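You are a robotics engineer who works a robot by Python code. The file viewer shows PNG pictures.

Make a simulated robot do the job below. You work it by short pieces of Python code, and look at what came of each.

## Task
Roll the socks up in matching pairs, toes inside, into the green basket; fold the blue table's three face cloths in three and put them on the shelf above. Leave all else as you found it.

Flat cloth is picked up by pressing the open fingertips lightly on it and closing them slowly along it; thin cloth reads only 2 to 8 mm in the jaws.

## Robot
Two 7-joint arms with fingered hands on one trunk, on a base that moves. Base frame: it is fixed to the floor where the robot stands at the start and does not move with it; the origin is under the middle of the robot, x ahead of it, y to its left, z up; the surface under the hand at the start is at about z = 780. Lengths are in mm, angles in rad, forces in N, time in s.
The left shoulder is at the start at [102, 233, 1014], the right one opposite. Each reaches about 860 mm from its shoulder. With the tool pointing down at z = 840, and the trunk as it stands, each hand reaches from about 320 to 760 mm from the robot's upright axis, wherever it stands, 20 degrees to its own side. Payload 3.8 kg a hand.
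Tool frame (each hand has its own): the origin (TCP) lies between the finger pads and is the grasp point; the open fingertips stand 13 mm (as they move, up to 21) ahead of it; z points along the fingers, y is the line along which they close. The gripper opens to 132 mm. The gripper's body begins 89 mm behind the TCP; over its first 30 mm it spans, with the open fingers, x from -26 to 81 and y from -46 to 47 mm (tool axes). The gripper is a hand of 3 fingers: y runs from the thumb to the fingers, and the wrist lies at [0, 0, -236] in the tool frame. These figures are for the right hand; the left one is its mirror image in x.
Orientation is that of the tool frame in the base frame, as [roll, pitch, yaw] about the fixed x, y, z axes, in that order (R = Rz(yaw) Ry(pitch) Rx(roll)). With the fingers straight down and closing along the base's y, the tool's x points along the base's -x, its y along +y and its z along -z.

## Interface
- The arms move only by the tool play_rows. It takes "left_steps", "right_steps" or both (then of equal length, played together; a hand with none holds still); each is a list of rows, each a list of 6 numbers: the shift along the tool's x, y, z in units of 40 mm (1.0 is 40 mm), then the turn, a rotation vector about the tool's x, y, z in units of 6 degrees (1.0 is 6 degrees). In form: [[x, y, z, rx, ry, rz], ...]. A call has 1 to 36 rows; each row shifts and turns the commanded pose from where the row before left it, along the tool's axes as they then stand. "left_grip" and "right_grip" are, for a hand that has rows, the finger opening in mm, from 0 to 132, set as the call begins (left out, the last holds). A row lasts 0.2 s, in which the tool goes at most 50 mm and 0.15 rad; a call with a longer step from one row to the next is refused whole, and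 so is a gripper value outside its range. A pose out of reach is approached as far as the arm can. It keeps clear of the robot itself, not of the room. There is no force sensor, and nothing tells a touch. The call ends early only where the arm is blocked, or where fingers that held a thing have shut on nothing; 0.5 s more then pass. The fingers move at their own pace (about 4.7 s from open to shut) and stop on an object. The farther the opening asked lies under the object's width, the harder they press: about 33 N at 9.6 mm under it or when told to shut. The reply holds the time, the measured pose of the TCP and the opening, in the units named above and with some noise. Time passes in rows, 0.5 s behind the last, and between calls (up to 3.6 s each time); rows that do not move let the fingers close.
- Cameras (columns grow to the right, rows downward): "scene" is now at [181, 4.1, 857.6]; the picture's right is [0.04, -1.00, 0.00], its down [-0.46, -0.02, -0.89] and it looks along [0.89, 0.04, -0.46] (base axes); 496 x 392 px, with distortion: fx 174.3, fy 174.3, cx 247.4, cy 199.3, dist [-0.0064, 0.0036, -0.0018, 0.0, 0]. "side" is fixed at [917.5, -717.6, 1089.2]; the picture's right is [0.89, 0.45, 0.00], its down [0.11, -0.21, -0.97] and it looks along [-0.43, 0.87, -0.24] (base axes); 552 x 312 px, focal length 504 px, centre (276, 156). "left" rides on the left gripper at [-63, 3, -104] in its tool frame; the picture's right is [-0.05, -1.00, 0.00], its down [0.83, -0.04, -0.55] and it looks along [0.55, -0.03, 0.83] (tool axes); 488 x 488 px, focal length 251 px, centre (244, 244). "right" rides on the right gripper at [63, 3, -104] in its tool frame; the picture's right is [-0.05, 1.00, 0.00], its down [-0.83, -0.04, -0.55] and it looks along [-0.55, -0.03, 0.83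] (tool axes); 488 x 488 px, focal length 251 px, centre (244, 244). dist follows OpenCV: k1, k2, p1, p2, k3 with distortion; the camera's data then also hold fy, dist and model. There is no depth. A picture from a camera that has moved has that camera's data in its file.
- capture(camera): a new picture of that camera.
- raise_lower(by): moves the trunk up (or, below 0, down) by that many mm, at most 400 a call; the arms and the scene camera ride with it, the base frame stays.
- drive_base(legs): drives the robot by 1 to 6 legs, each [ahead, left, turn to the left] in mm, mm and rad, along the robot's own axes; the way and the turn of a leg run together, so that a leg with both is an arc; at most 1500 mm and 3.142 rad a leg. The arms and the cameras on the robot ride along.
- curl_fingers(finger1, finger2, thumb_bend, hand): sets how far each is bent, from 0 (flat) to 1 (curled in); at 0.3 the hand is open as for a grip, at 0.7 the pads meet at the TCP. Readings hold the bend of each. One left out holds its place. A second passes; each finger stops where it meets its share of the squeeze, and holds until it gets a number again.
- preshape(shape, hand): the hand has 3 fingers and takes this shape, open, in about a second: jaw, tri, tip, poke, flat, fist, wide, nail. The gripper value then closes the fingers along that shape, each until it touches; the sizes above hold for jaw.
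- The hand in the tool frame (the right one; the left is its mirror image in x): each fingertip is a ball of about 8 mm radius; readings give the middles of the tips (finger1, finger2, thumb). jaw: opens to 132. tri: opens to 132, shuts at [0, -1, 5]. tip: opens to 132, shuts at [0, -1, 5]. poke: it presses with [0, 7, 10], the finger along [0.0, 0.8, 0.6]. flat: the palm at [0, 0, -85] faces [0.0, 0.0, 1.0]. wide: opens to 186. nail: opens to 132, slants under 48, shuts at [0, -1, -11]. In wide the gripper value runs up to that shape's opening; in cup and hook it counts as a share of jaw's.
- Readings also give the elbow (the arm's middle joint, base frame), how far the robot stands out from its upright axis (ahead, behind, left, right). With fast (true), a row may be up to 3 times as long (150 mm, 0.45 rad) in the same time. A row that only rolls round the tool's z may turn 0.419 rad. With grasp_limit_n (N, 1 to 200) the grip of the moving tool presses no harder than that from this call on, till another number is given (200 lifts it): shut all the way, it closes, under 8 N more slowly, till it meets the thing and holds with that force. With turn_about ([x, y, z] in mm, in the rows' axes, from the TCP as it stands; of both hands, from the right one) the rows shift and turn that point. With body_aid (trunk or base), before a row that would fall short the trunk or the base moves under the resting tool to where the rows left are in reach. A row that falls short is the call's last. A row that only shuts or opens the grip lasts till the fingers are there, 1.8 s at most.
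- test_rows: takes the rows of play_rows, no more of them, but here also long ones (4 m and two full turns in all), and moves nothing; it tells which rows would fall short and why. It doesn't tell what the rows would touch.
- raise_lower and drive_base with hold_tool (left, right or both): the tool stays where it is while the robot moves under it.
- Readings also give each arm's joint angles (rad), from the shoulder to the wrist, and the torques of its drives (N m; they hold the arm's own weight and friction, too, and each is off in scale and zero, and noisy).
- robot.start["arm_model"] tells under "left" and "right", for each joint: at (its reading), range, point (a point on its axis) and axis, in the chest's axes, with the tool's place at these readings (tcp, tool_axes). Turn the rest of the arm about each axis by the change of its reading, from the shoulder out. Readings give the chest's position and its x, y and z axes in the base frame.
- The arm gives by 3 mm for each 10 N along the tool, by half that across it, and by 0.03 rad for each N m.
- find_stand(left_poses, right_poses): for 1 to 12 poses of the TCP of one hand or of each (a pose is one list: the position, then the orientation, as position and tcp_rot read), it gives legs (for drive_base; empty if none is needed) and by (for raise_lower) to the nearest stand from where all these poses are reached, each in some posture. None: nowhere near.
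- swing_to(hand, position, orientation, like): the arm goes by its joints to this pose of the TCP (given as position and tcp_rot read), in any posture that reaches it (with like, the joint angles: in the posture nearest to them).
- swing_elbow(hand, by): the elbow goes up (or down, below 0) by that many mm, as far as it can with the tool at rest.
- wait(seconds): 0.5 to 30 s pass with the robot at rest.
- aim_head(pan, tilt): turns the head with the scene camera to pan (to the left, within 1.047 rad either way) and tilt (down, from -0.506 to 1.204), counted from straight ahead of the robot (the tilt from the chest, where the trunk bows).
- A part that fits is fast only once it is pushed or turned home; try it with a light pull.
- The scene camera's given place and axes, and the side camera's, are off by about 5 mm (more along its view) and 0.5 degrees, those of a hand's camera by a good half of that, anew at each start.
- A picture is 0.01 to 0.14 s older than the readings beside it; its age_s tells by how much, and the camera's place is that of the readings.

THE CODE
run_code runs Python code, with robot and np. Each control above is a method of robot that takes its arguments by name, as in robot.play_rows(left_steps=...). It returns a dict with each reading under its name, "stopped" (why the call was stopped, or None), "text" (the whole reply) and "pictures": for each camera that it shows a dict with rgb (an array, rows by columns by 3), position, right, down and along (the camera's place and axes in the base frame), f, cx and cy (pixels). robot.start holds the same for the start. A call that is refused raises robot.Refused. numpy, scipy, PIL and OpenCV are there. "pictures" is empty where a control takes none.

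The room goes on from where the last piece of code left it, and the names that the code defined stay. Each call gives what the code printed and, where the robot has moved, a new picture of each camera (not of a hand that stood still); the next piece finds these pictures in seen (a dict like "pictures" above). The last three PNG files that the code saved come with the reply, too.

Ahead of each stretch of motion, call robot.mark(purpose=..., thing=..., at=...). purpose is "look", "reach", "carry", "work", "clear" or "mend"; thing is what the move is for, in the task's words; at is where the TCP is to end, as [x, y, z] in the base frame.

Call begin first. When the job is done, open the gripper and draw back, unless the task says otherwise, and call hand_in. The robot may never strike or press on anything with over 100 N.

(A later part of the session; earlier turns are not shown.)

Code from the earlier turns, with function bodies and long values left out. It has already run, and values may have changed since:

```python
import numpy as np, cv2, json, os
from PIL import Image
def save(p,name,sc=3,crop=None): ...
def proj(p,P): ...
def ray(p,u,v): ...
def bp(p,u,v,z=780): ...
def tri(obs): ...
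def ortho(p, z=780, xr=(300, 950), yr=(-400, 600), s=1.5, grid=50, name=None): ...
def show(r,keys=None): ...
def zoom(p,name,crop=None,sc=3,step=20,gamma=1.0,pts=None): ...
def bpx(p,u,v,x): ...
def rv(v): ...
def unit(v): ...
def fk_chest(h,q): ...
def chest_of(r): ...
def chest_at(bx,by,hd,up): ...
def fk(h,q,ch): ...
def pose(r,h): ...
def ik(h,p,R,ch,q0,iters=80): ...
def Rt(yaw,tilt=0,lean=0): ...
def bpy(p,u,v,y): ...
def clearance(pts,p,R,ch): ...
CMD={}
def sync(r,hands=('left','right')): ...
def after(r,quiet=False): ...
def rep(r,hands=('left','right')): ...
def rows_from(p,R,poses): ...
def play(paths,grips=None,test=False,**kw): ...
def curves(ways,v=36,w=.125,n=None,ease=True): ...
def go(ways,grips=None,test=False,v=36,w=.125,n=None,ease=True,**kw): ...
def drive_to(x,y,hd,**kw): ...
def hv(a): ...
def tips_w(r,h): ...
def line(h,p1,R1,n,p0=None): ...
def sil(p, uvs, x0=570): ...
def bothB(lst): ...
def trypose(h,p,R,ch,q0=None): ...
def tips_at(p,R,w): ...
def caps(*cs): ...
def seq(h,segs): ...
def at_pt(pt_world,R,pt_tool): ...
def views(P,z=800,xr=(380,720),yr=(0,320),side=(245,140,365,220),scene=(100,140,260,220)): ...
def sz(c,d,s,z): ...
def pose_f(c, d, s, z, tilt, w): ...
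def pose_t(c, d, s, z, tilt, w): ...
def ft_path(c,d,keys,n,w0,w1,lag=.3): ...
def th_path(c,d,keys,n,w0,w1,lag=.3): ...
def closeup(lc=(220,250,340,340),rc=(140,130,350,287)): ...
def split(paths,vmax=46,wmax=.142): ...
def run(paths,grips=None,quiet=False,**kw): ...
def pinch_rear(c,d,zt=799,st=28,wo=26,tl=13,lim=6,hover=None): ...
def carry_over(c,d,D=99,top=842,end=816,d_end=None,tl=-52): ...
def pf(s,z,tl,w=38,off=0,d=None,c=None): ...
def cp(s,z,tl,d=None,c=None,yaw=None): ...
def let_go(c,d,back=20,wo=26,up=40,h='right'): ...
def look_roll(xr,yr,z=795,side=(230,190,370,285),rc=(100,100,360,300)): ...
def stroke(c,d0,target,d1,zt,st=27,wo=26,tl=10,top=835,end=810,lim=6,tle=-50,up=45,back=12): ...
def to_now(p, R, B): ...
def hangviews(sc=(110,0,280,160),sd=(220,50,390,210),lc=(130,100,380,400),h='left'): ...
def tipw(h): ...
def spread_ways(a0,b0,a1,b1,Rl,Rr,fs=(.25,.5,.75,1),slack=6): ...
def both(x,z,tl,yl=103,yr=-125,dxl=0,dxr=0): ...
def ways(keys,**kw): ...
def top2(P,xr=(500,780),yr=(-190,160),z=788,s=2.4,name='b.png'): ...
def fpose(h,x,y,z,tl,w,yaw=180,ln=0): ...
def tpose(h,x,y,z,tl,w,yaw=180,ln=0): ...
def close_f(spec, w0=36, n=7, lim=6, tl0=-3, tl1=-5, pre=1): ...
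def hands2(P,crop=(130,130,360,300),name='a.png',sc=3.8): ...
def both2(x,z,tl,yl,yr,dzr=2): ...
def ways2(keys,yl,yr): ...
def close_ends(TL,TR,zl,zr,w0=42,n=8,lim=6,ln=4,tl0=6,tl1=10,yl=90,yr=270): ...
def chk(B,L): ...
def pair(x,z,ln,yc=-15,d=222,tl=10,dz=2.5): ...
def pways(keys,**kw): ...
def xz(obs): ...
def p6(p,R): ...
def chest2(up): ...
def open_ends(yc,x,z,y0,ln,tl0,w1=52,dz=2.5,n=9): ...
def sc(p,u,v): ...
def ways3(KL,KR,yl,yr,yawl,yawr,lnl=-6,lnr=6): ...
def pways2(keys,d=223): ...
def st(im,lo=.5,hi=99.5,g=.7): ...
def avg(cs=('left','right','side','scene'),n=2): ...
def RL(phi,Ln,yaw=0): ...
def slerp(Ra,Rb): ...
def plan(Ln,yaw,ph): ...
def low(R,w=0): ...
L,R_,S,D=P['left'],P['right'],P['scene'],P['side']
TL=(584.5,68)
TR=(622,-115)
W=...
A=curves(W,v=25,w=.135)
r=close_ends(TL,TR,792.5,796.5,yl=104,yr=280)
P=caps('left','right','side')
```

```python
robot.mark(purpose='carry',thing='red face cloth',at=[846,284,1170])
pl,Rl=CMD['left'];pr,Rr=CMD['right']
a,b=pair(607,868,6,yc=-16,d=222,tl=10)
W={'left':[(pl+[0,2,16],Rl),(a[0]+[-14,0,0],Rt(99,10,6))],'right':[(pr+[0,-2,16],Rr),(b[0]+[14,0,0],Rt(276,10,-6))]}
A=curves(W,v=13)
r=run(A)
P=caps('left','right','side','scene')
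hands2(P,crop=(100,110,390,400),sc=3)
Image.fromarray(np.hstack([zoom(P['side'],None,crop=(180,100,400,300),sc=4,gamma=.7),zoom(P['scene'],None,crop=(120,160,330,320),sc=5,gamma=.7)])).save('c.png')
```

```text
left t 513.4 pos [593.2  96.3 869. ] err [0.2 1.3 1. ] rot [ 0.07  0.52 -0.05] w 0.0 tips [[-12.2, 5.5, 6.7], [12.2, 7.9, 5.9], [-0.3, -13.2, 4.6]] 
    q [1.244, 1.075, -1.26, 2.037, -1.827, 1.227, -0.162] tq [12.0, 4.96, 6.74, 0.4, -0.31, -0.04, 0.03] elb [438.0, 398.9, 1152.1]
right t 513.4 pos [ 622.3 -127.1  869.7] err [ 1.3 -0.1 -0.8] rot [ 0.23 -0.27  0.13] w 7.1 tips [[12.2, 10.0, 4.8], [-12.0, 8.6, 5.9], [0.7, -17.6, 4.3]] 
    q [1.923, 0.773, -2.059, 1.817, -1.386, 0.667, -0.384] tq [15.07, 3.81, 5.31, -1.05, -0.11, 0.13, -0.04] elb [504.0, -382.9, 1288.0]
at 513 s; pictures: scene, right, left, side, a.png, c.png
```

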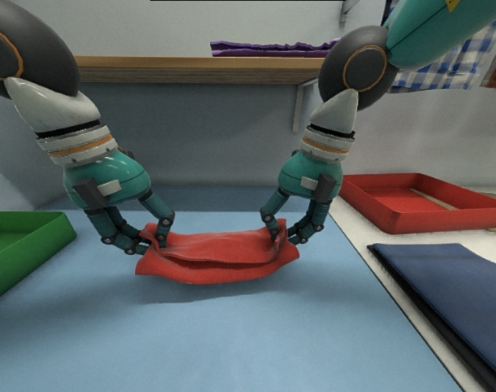

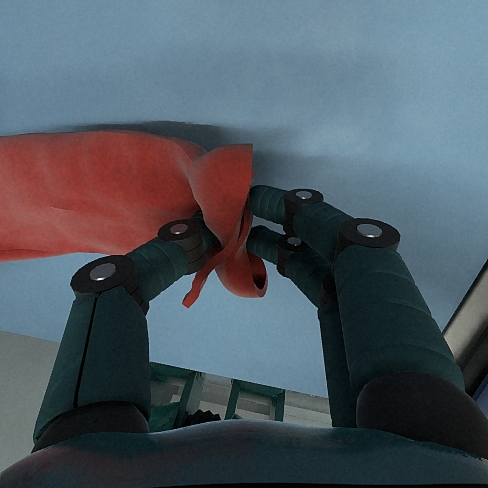

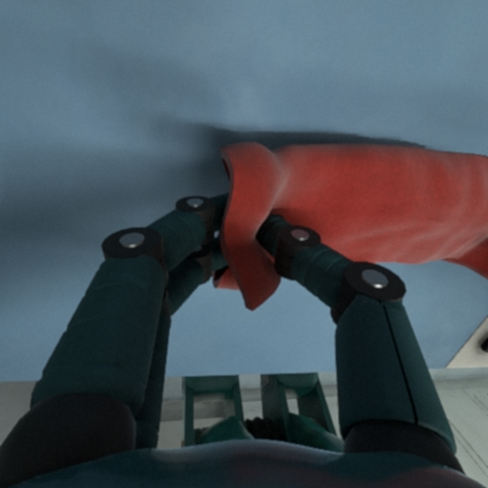

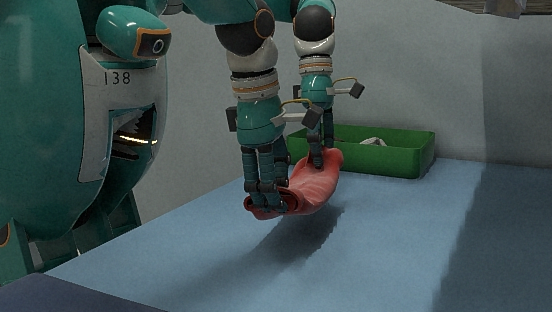

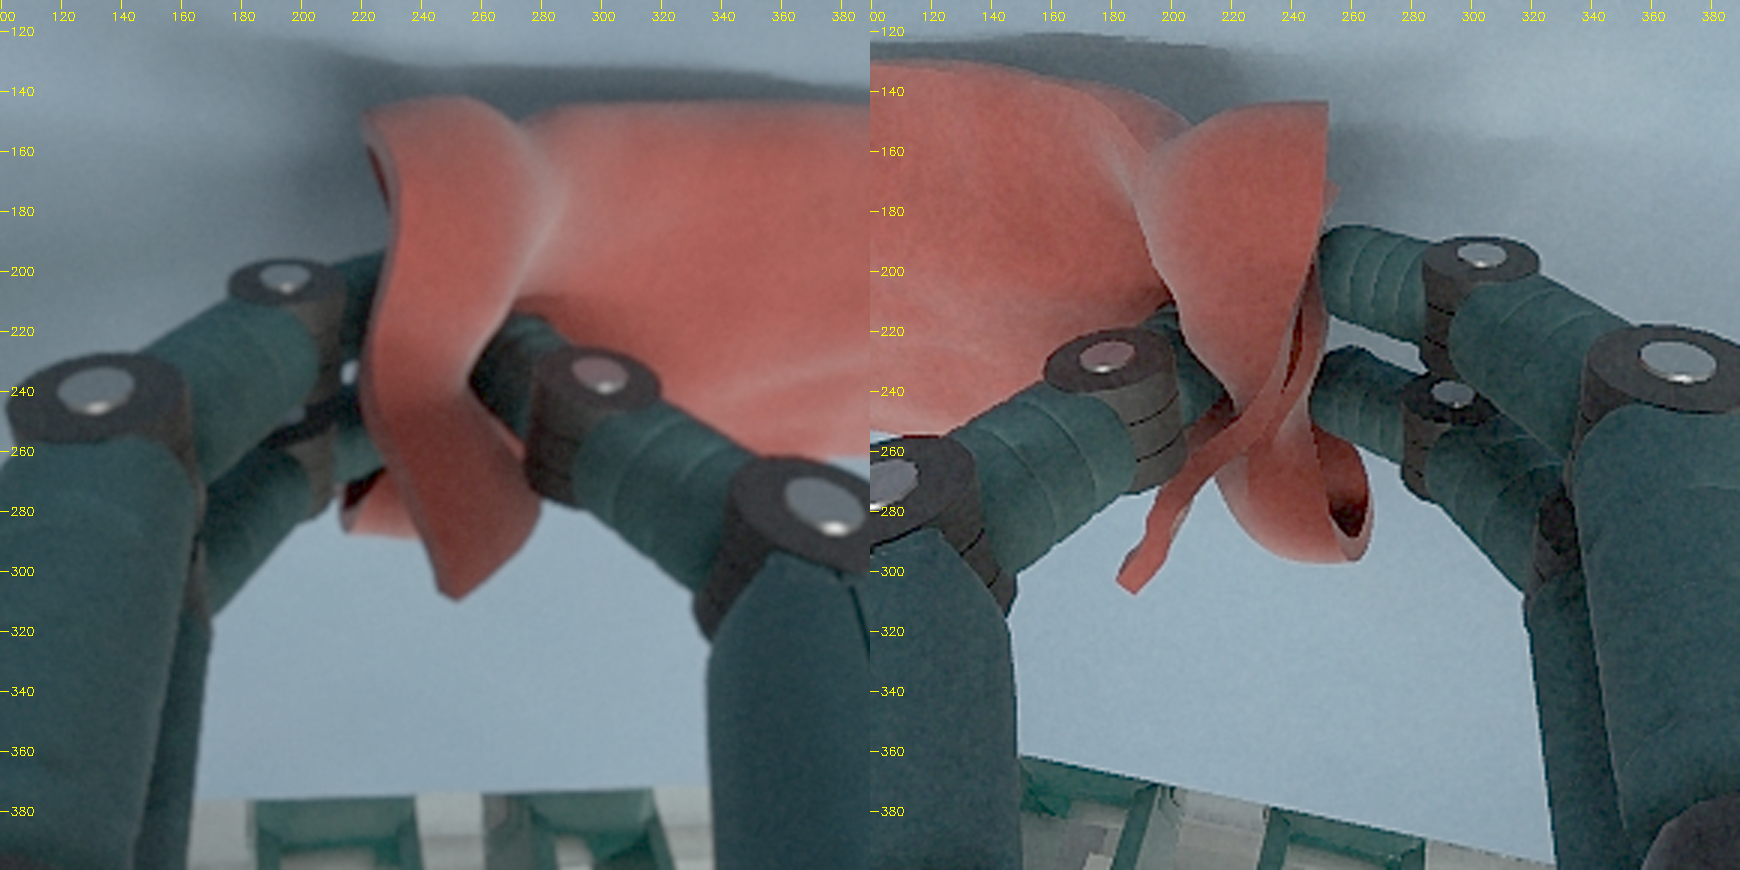

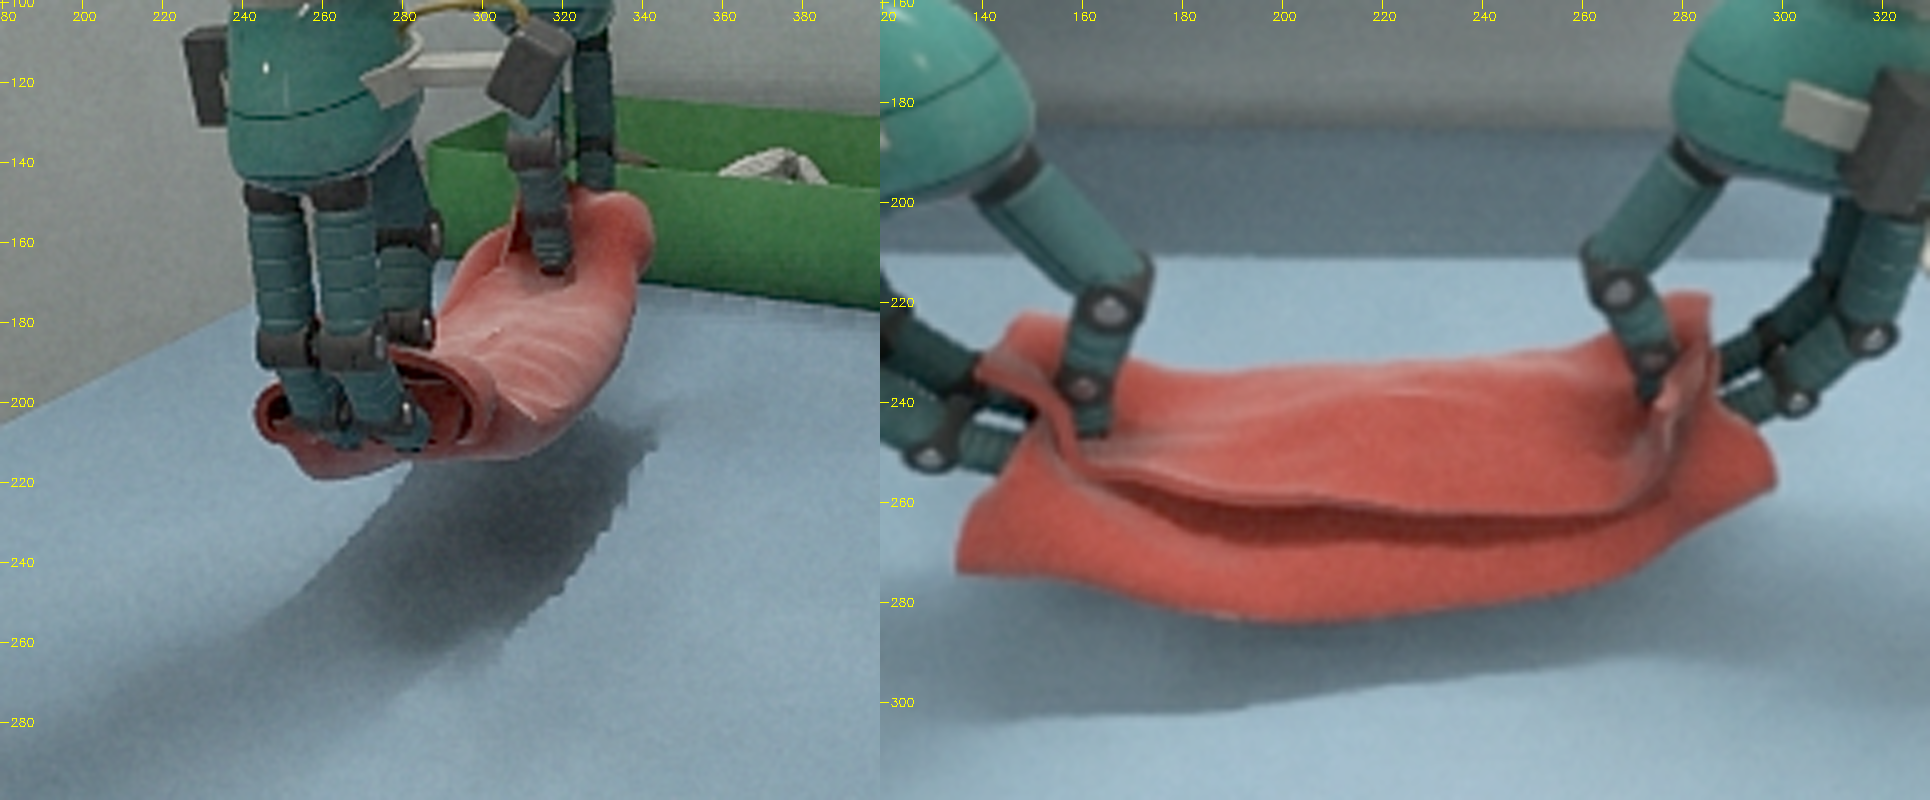

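```python
def open_ends2(yc,x,z,y0,ln,tl0,tl1=8,out=42,w1=48,dz=4,n=9):
    A={'left':[],'right':[]}
    for i in range(n):
        f=(i+1)/n;w=min(w1,6+5.6*(i+1.3));tl=tl0+(tl1-tl0)*f
        A['left'].append(fpose('left',x,yc+y0+out*f,z+5*f,tl,w,90,ln));A['right'].append(fpose('right',x,yc-y0-out*f,z+dz+5*f,tl,w,270,-ln))
    return A
for yc,ln,tl in ((205,34,20),(205,38,20),(205,42,18),(195,36,20),(215,42,20)):
    W=pways2([(622,1000,13,35,12),(660,1145,24,115,16),(715,1215,ln-5,175,tl-1),(790,1222,ln,yc-3,tl),(848,1206,ln,yc,tl),(848,1169,ln,yc,tl)],d=225)
    O=open_ends2(yc,851,1165,116,ln+1,tl)
    for h in W: W[h]+=[O[h][3],O[h][-1],(O[h][-1][0]+[-6,0,32],O[h][-1][1])]
    t=robot.test_rows(**{h+'_steps':rows_from(*CMD[h],W[h]) for h in W})
    print(yc,ln,tl,t['text'][:420].replace('\n',' | '))
```

```text
205 34 20 right hand would fall short: row 5, 7, 8, 9 (row 5: the arm is stretched; short by 10.0 mm and 0.0 rad; no clear posture reaches the last pose from here; it does with the base 100.0 mm ahead and 0.0 to the left; it does with the tool turned by [0.297, -0.401, 0.157] rad about the base axes; with body_aid the robot looks for a place from which the rows are in reach) | left fingertips at the last pose, as now bent (base 
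205 38 20 right hand would fall short: row 9 (row 9: the arm is stretched; short by 22.0 mm and 0.0 rad; the last pose is in reach with the trunk moved by -50.0 mm; with body_aid the robot looks for a place from which the rows are in reach) | left fingertips at the last pose, as now bent (base frame): [[856.0, 339.0, 1213.0], [838.0, 339.0, 1198.0], [846.0, 319.0, 1209.0]] | right fingertips at the last pose, as now bent (base fra
205 42 18 every row is in reach | left fingertips at the last pose, as now bent (base frame): [[856.0, 339.0, 1214.0], [838.0, 339.0, 1197.0], [846.0, 319.0, 1209.0]] | right fingertips at the last pose, as now bent (base frame): [[856.0, 65.0, 1217.0], [839.0, 70.0, 1200.0], [847.0, 93.0, 1213.0]]
195 36 20 right hand would fall short: row 9 (row 9: the arm is stretched; short by 33.0 mm and 0.0 rad; the last pose is in reach with the trunk moved by -50.0 mm; with body_aid the robot looks for a place from which the rows are in reach) | left fingertips at the last pose, as now bent (base frame): [[857.0, 329.0, 1213.0], [837.0, 329.0, 1198.0], [846.0, 309.0, 1209.0]] | right fingertips at the last pose, as now bent (base fra
215 42 20 every row is in reach | left fingertips at the last pose, as now bent (base frame): [[856.0, 349.0, 1214.0], [838.0, 349.0, 1197.0], [846.0, 329.0, 1209.0]] | right fingertips at the last pose, as now bent (base frame): [[856.0, 75.0, 1217.0], [839.0, 79.0, 1200.0], [847.0, 103.0, 1213.0]]
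at 513 s; pictures: scene, side
```

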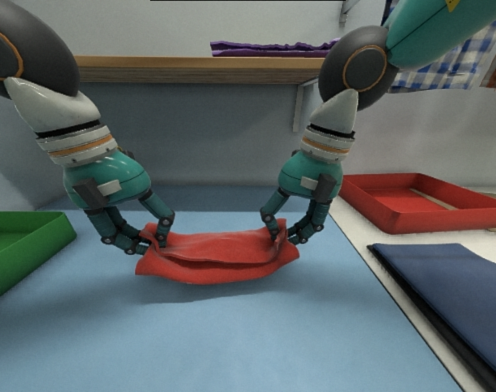

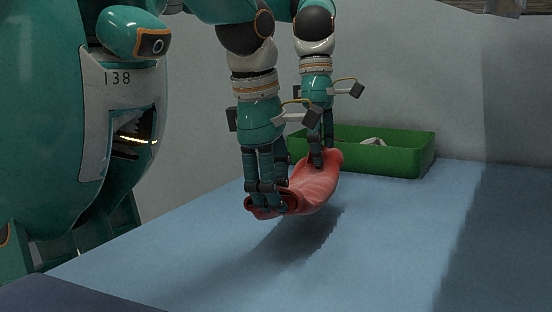

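```python
YC=212
W=pways2([(622,1000,13,35,12),(660,1145,24,118,16),(715,1215,36,180,18),(790,1222,42,YC-3,19),(847,1208,43,YC,19)],d=225)
W['left'][0]=(W['left'][0][0]+[-6,0,0],Rt(94,12,13));W['right'][0]=(W['right'][0][0]+[6,0,0],Rt(273,12,-13))
A=curves(W,v=34)
print(len(A['left']))
r=run(A)
P=caps('left','right','side','scene')
top2(P,xr=(740,1060),yr=(-40,400),z=1150,s=2)
Image.fromarray(np.hstack([zoom(P[h],None,sc=1.8,gamma=.6) for h in('left','right')])).save('a.png')
zoom(P['scene'],'c.png',crop=(20,0,270,120),sc=5,gamma=.7)
```

```text
19
left t 517.7 pos [ 848.7  324.7 1208.6] err [1.7 0.2 0.6] rot [-0.02  0.1   0.11] w 0.0 tips [[-12.2, 5.5, 6.7], [11.7, 6.2, 6.0], [-0.3, -13.2, 4.6]] 
    q [1.548, 1.269, -0.911, 1.145, -1.496, 1.164, -1.201] tq [13.45, 6.42, 6.19, -0.02, -0.34, -0.8, 0.05] elb [414.1, 418.0, 1258.1]
right t 517.7 pos [ 849.4   97.6 1209.4] err [ 2.4 -1.9 -1.1] rot [ 0.08 -0.19  0.25] w 7.0 tips [[11.9, 8.7, 5.4], [-11.8, 7.7, 6.5], [0.2, -18.0, 4.7]] 
    q [2.225, 0.152, -1.777, 0.579, -1.264, 0.946, -0.48] tq [16.88, 9.1, 2.32, -3.58, -0.7, -0.42, 0.01] elb [473.0, -161.9, 1331.9]
at 518 s; pictures: scene, right, left, side, b.png, a.png, c.png
```

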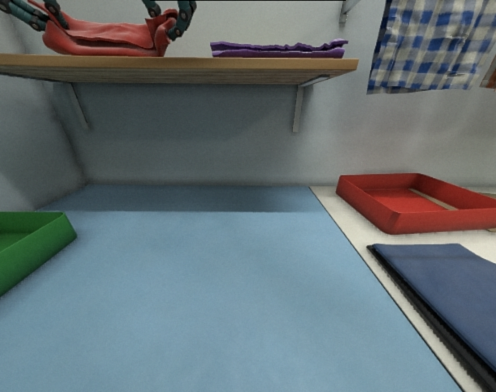

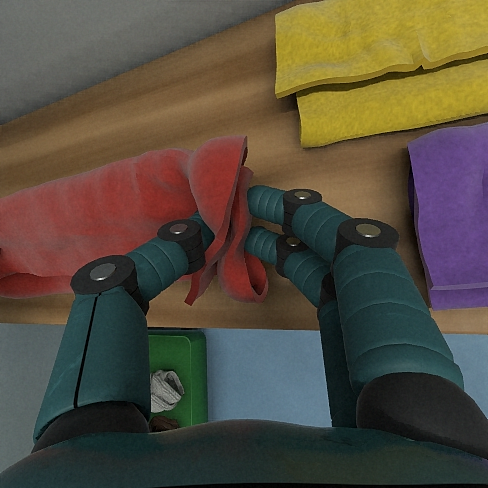

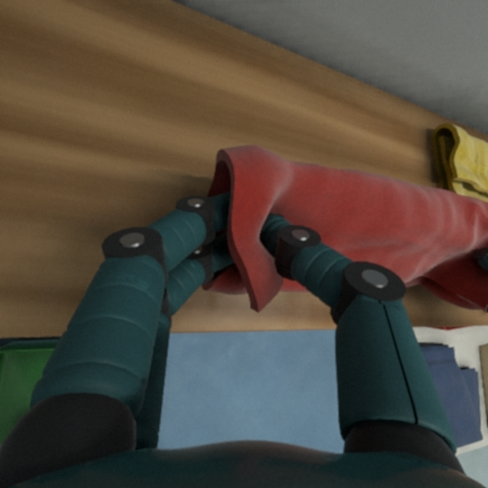

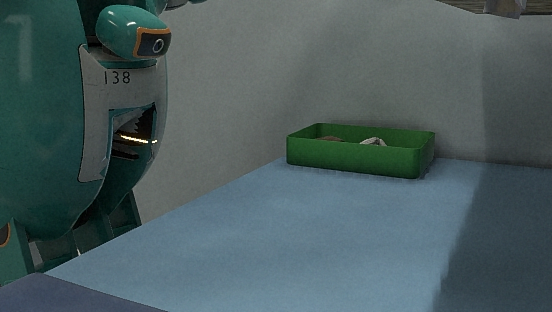

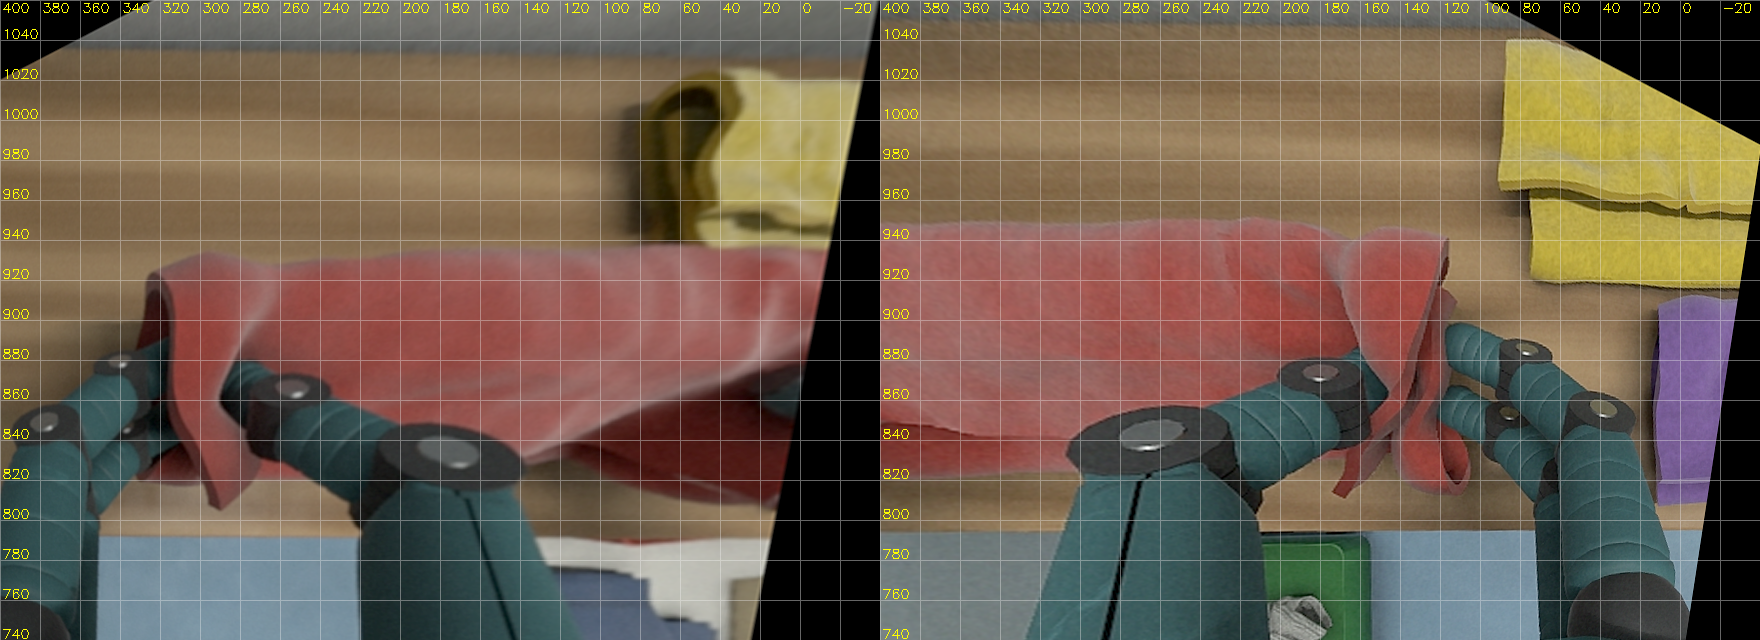

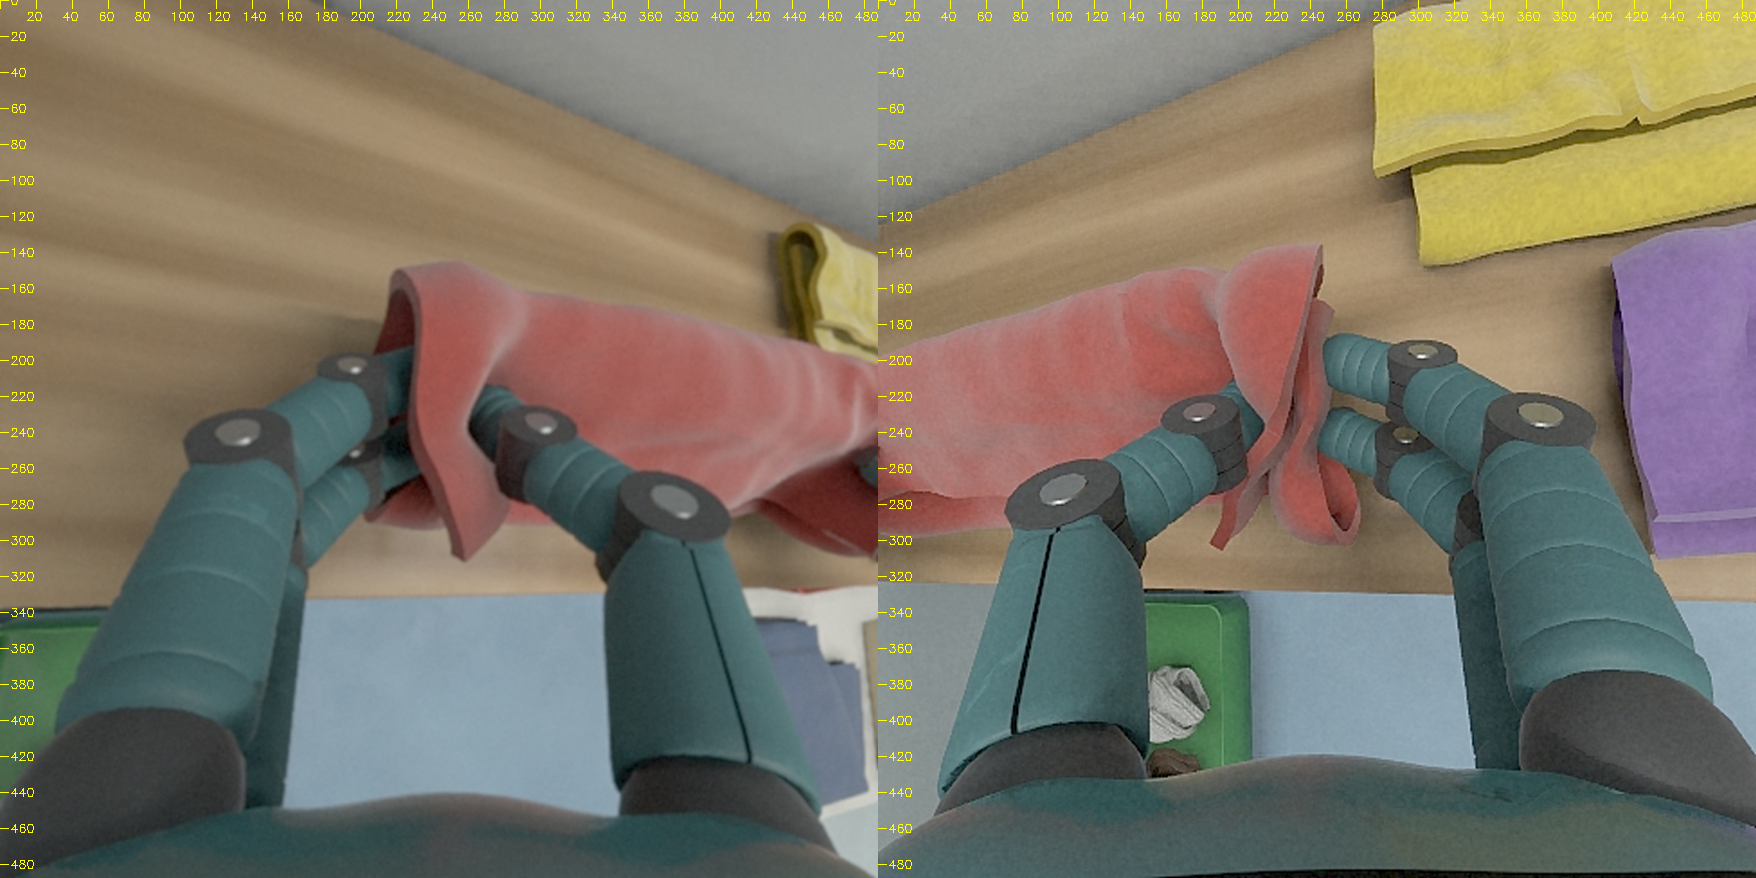

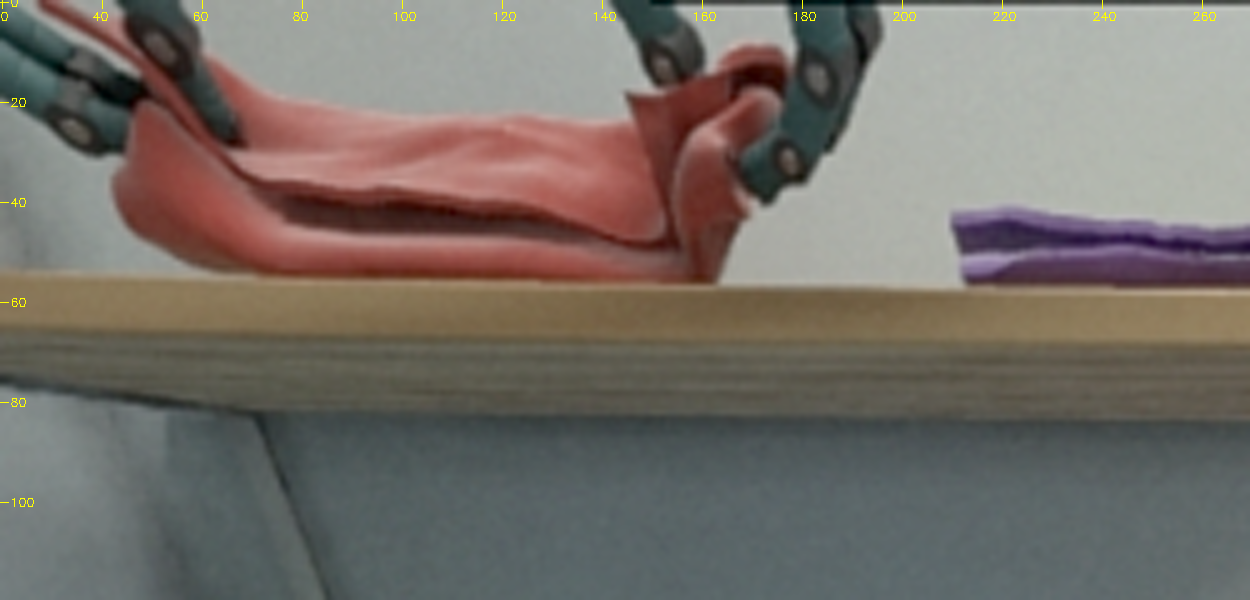

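```python
YC=215
W=pways2([(847,1186,42,YC-1,19),(850,1172,41,YC,18)],d=228)
A=curves(W,v=11)
r=run(A)
print(tips_w(r,'left'),tips_w(r,'right'))
P=caps('left','right','scene')
top2(P,xr=(740,1060),yr=(-40,400),z=1155,s=2)
Image.fromarray(np.hstack([zoom(P[h],None,sc=1.8,gamma=.6) for h in('left','right')])).save('a.png')
zoom(P['scene'],'c.png',crop=(20,0,270,120),sc=5,gamma=.7)
```

```text
left t 519.1 pos [ 851.5  329.6 1172.1] err [1.5 0.6 0.1] rot [-0.26  0.16  0.12] w 0.0 tips [[-12.2, 5.5, 6.7], [11.7, 6.2, 6.0], [-0.3, -13.2, 4.6]] 
    q [1.497, 1.257, -0.925, 1.14, -1.497, 1.141, -1.23] tq [14.07, 6.58, 6.08, -0.96, -0.51, -0.51, -0.03] elb [416.1, 418.9, 1244.9]
right t 519.1 pos [ 852.5   98.5 1174.3] err [ 2.5 -2.5 -0.2] rot [ 0.25 -0.17  0.44] w 7.0 tips [[11.9, 8.7, 5.4], [-11.8, 7.7, 6.5], [0.2, -18.0, 4.7]] 
    q [2.175, 0.127, -1.78, 0.565, -1.265, 0.934, -0.496] tq [15.62, 9.38, 2.14, -3.42, -0.71, -0.09, 0.01] elb [479.1, -158.9, 1314.1]
[[ 865.1   335.74 1173.19]
 [ 846.56  331.79 1158.6 ]
 [ 854.75  316.03 1172.99]] [[ 865.01   89.04 1175.04]
 [ 847.8    95.21 1159.88]
 [ 855.78  116.65 1176.75]]
at 519 s; pictures: scene, right, left, side, b.png, a.png, c.png
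```

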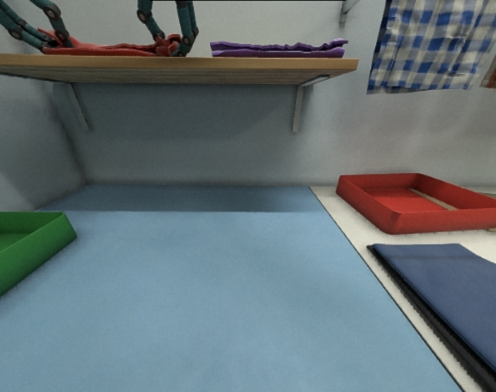

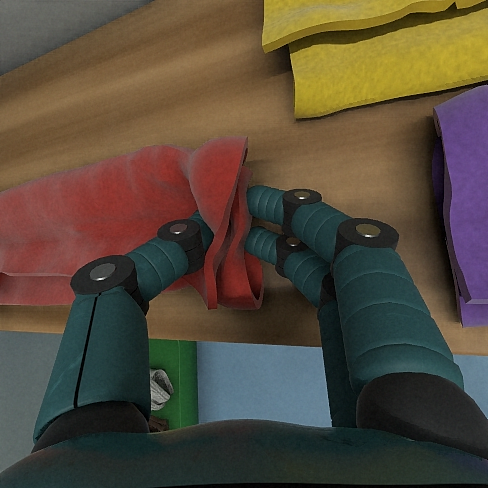

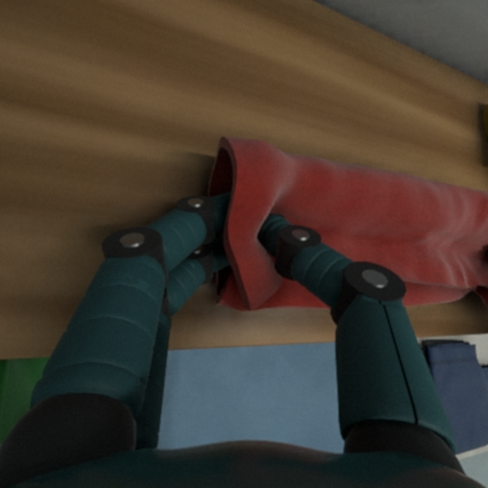

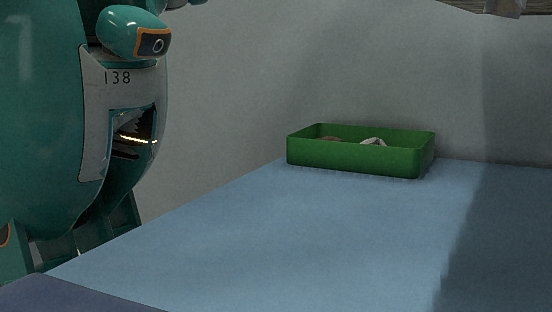

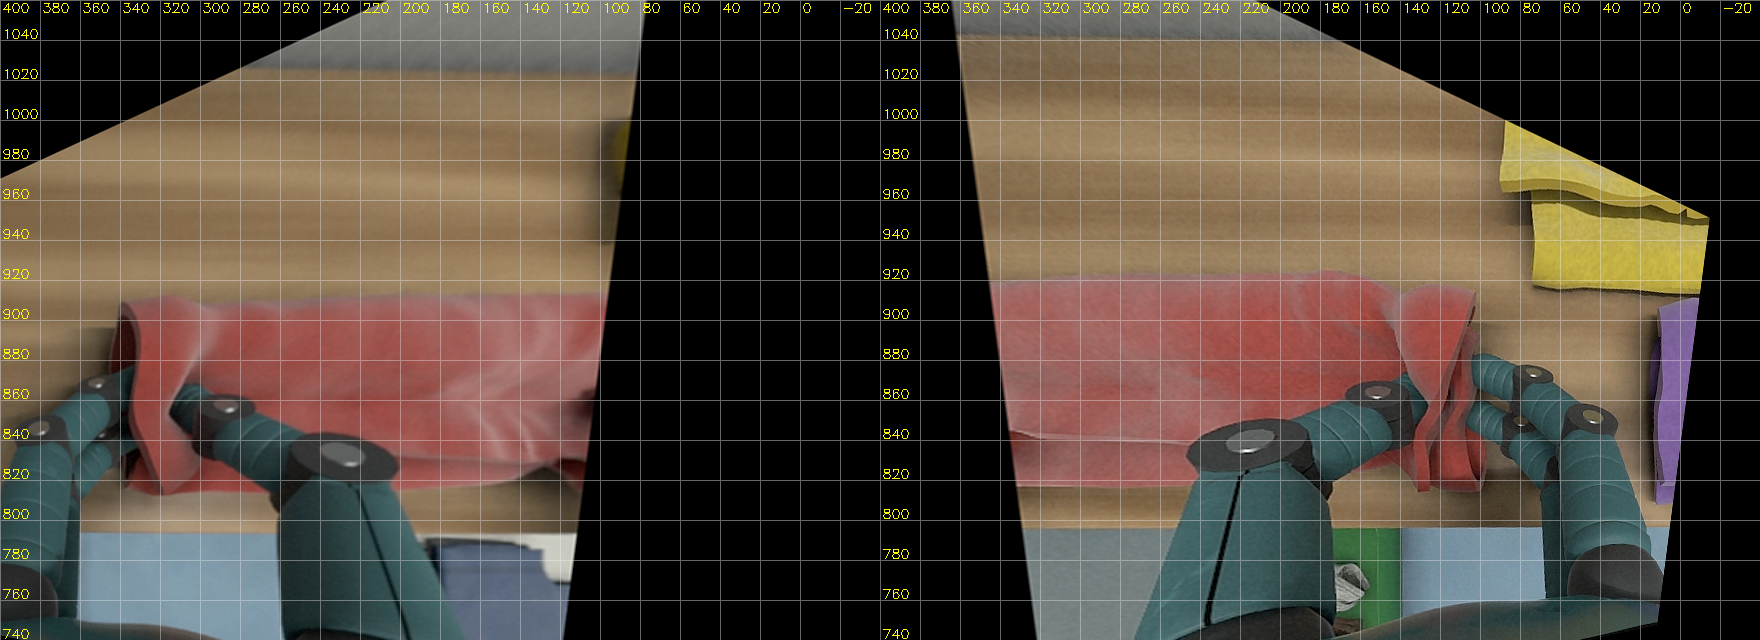

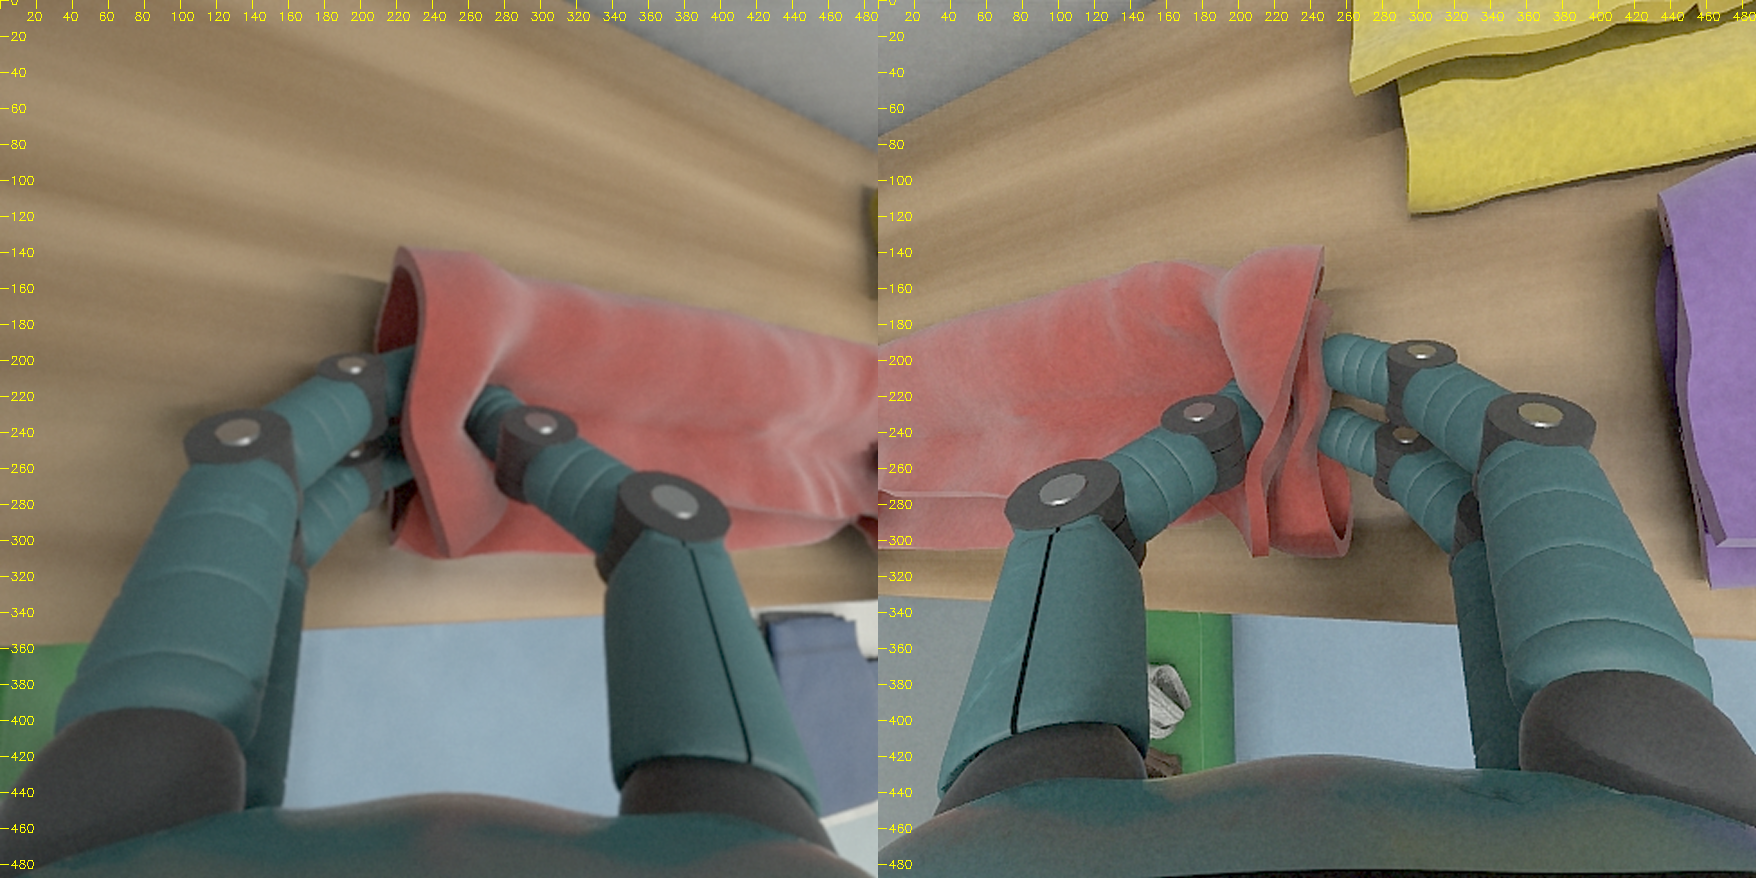

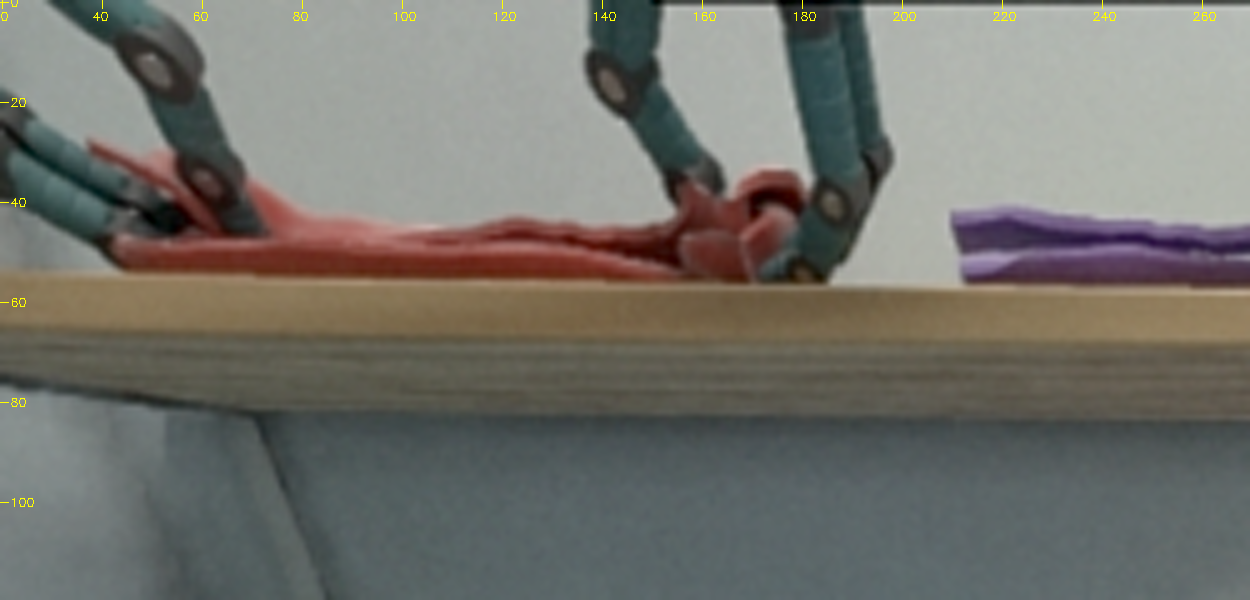

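```python
robot.mark(purpose='clear',thing='red face cloth',at=[845,345,1205])
A=open_ends2(214,854,1166.5,118,42,18,tl1=9,out=42,w1=48,dz=3)
for h in A:
    p,R=A[h][-1]
    A[h]+=[(p+[-1*k,0,dz],R) for k,dz in((1,5),(3,14),(6,24),(9,30))]
r=run(A,{'left':48,'right':48})
P=caps('left','right','scene')
top2(P,xr=(740,1060),yr=(-40,400),z=1158,s=2)
Image.fromarray(np.hstack([zoom(P[h],None,sc=1.8,gamma=.6) for h in('left','right')])).save('a.png')
zoom(P['scene'],'c.png',crop=(10,0,270,120),sc=5,gamma=.7)
```

```text
left t 522.0 pos [ 843.7  343.6 1210.4] err [2.25 0.59 0.  ] rot [0.06 0.16 0.2 ] w 46.9 tips [[-12.3, 31.5, 5.6], [12.3, 31.9, 5.7], [0.2, -32.9, 3.9]] 
    q [1.599, 1.272, -0.96, 1.154, -1.602, 1.229, -1.251] tq [14.36, 4.99, 6.36, -0.21, -0.11, -0.62, -0.04] elb [414.2, 414.9, 1268.0]
right t 522.0 pos [ 843.5   82.3 1212.1] err [ 2.05 -2.69 -1.3 ] rot [ 0.28 -0.13  0.47] w 47.4 tips [[12.2, 31.3, 6.0], [-11.8, 32.0, 5.0], [0.4, -32.8, 4.4]] 
    q [2.232, 0.058, -1.777, 0.398, -1.264, 1.112, -0.656] tq [16.33, 8.41, 1.93, -2.73, -0.49, -0.52, -0.03] elb [463.0, -134.9, 1320.9]
at 522 s; pictures: scene, right, left, side, b.png, a.png, c.png
```

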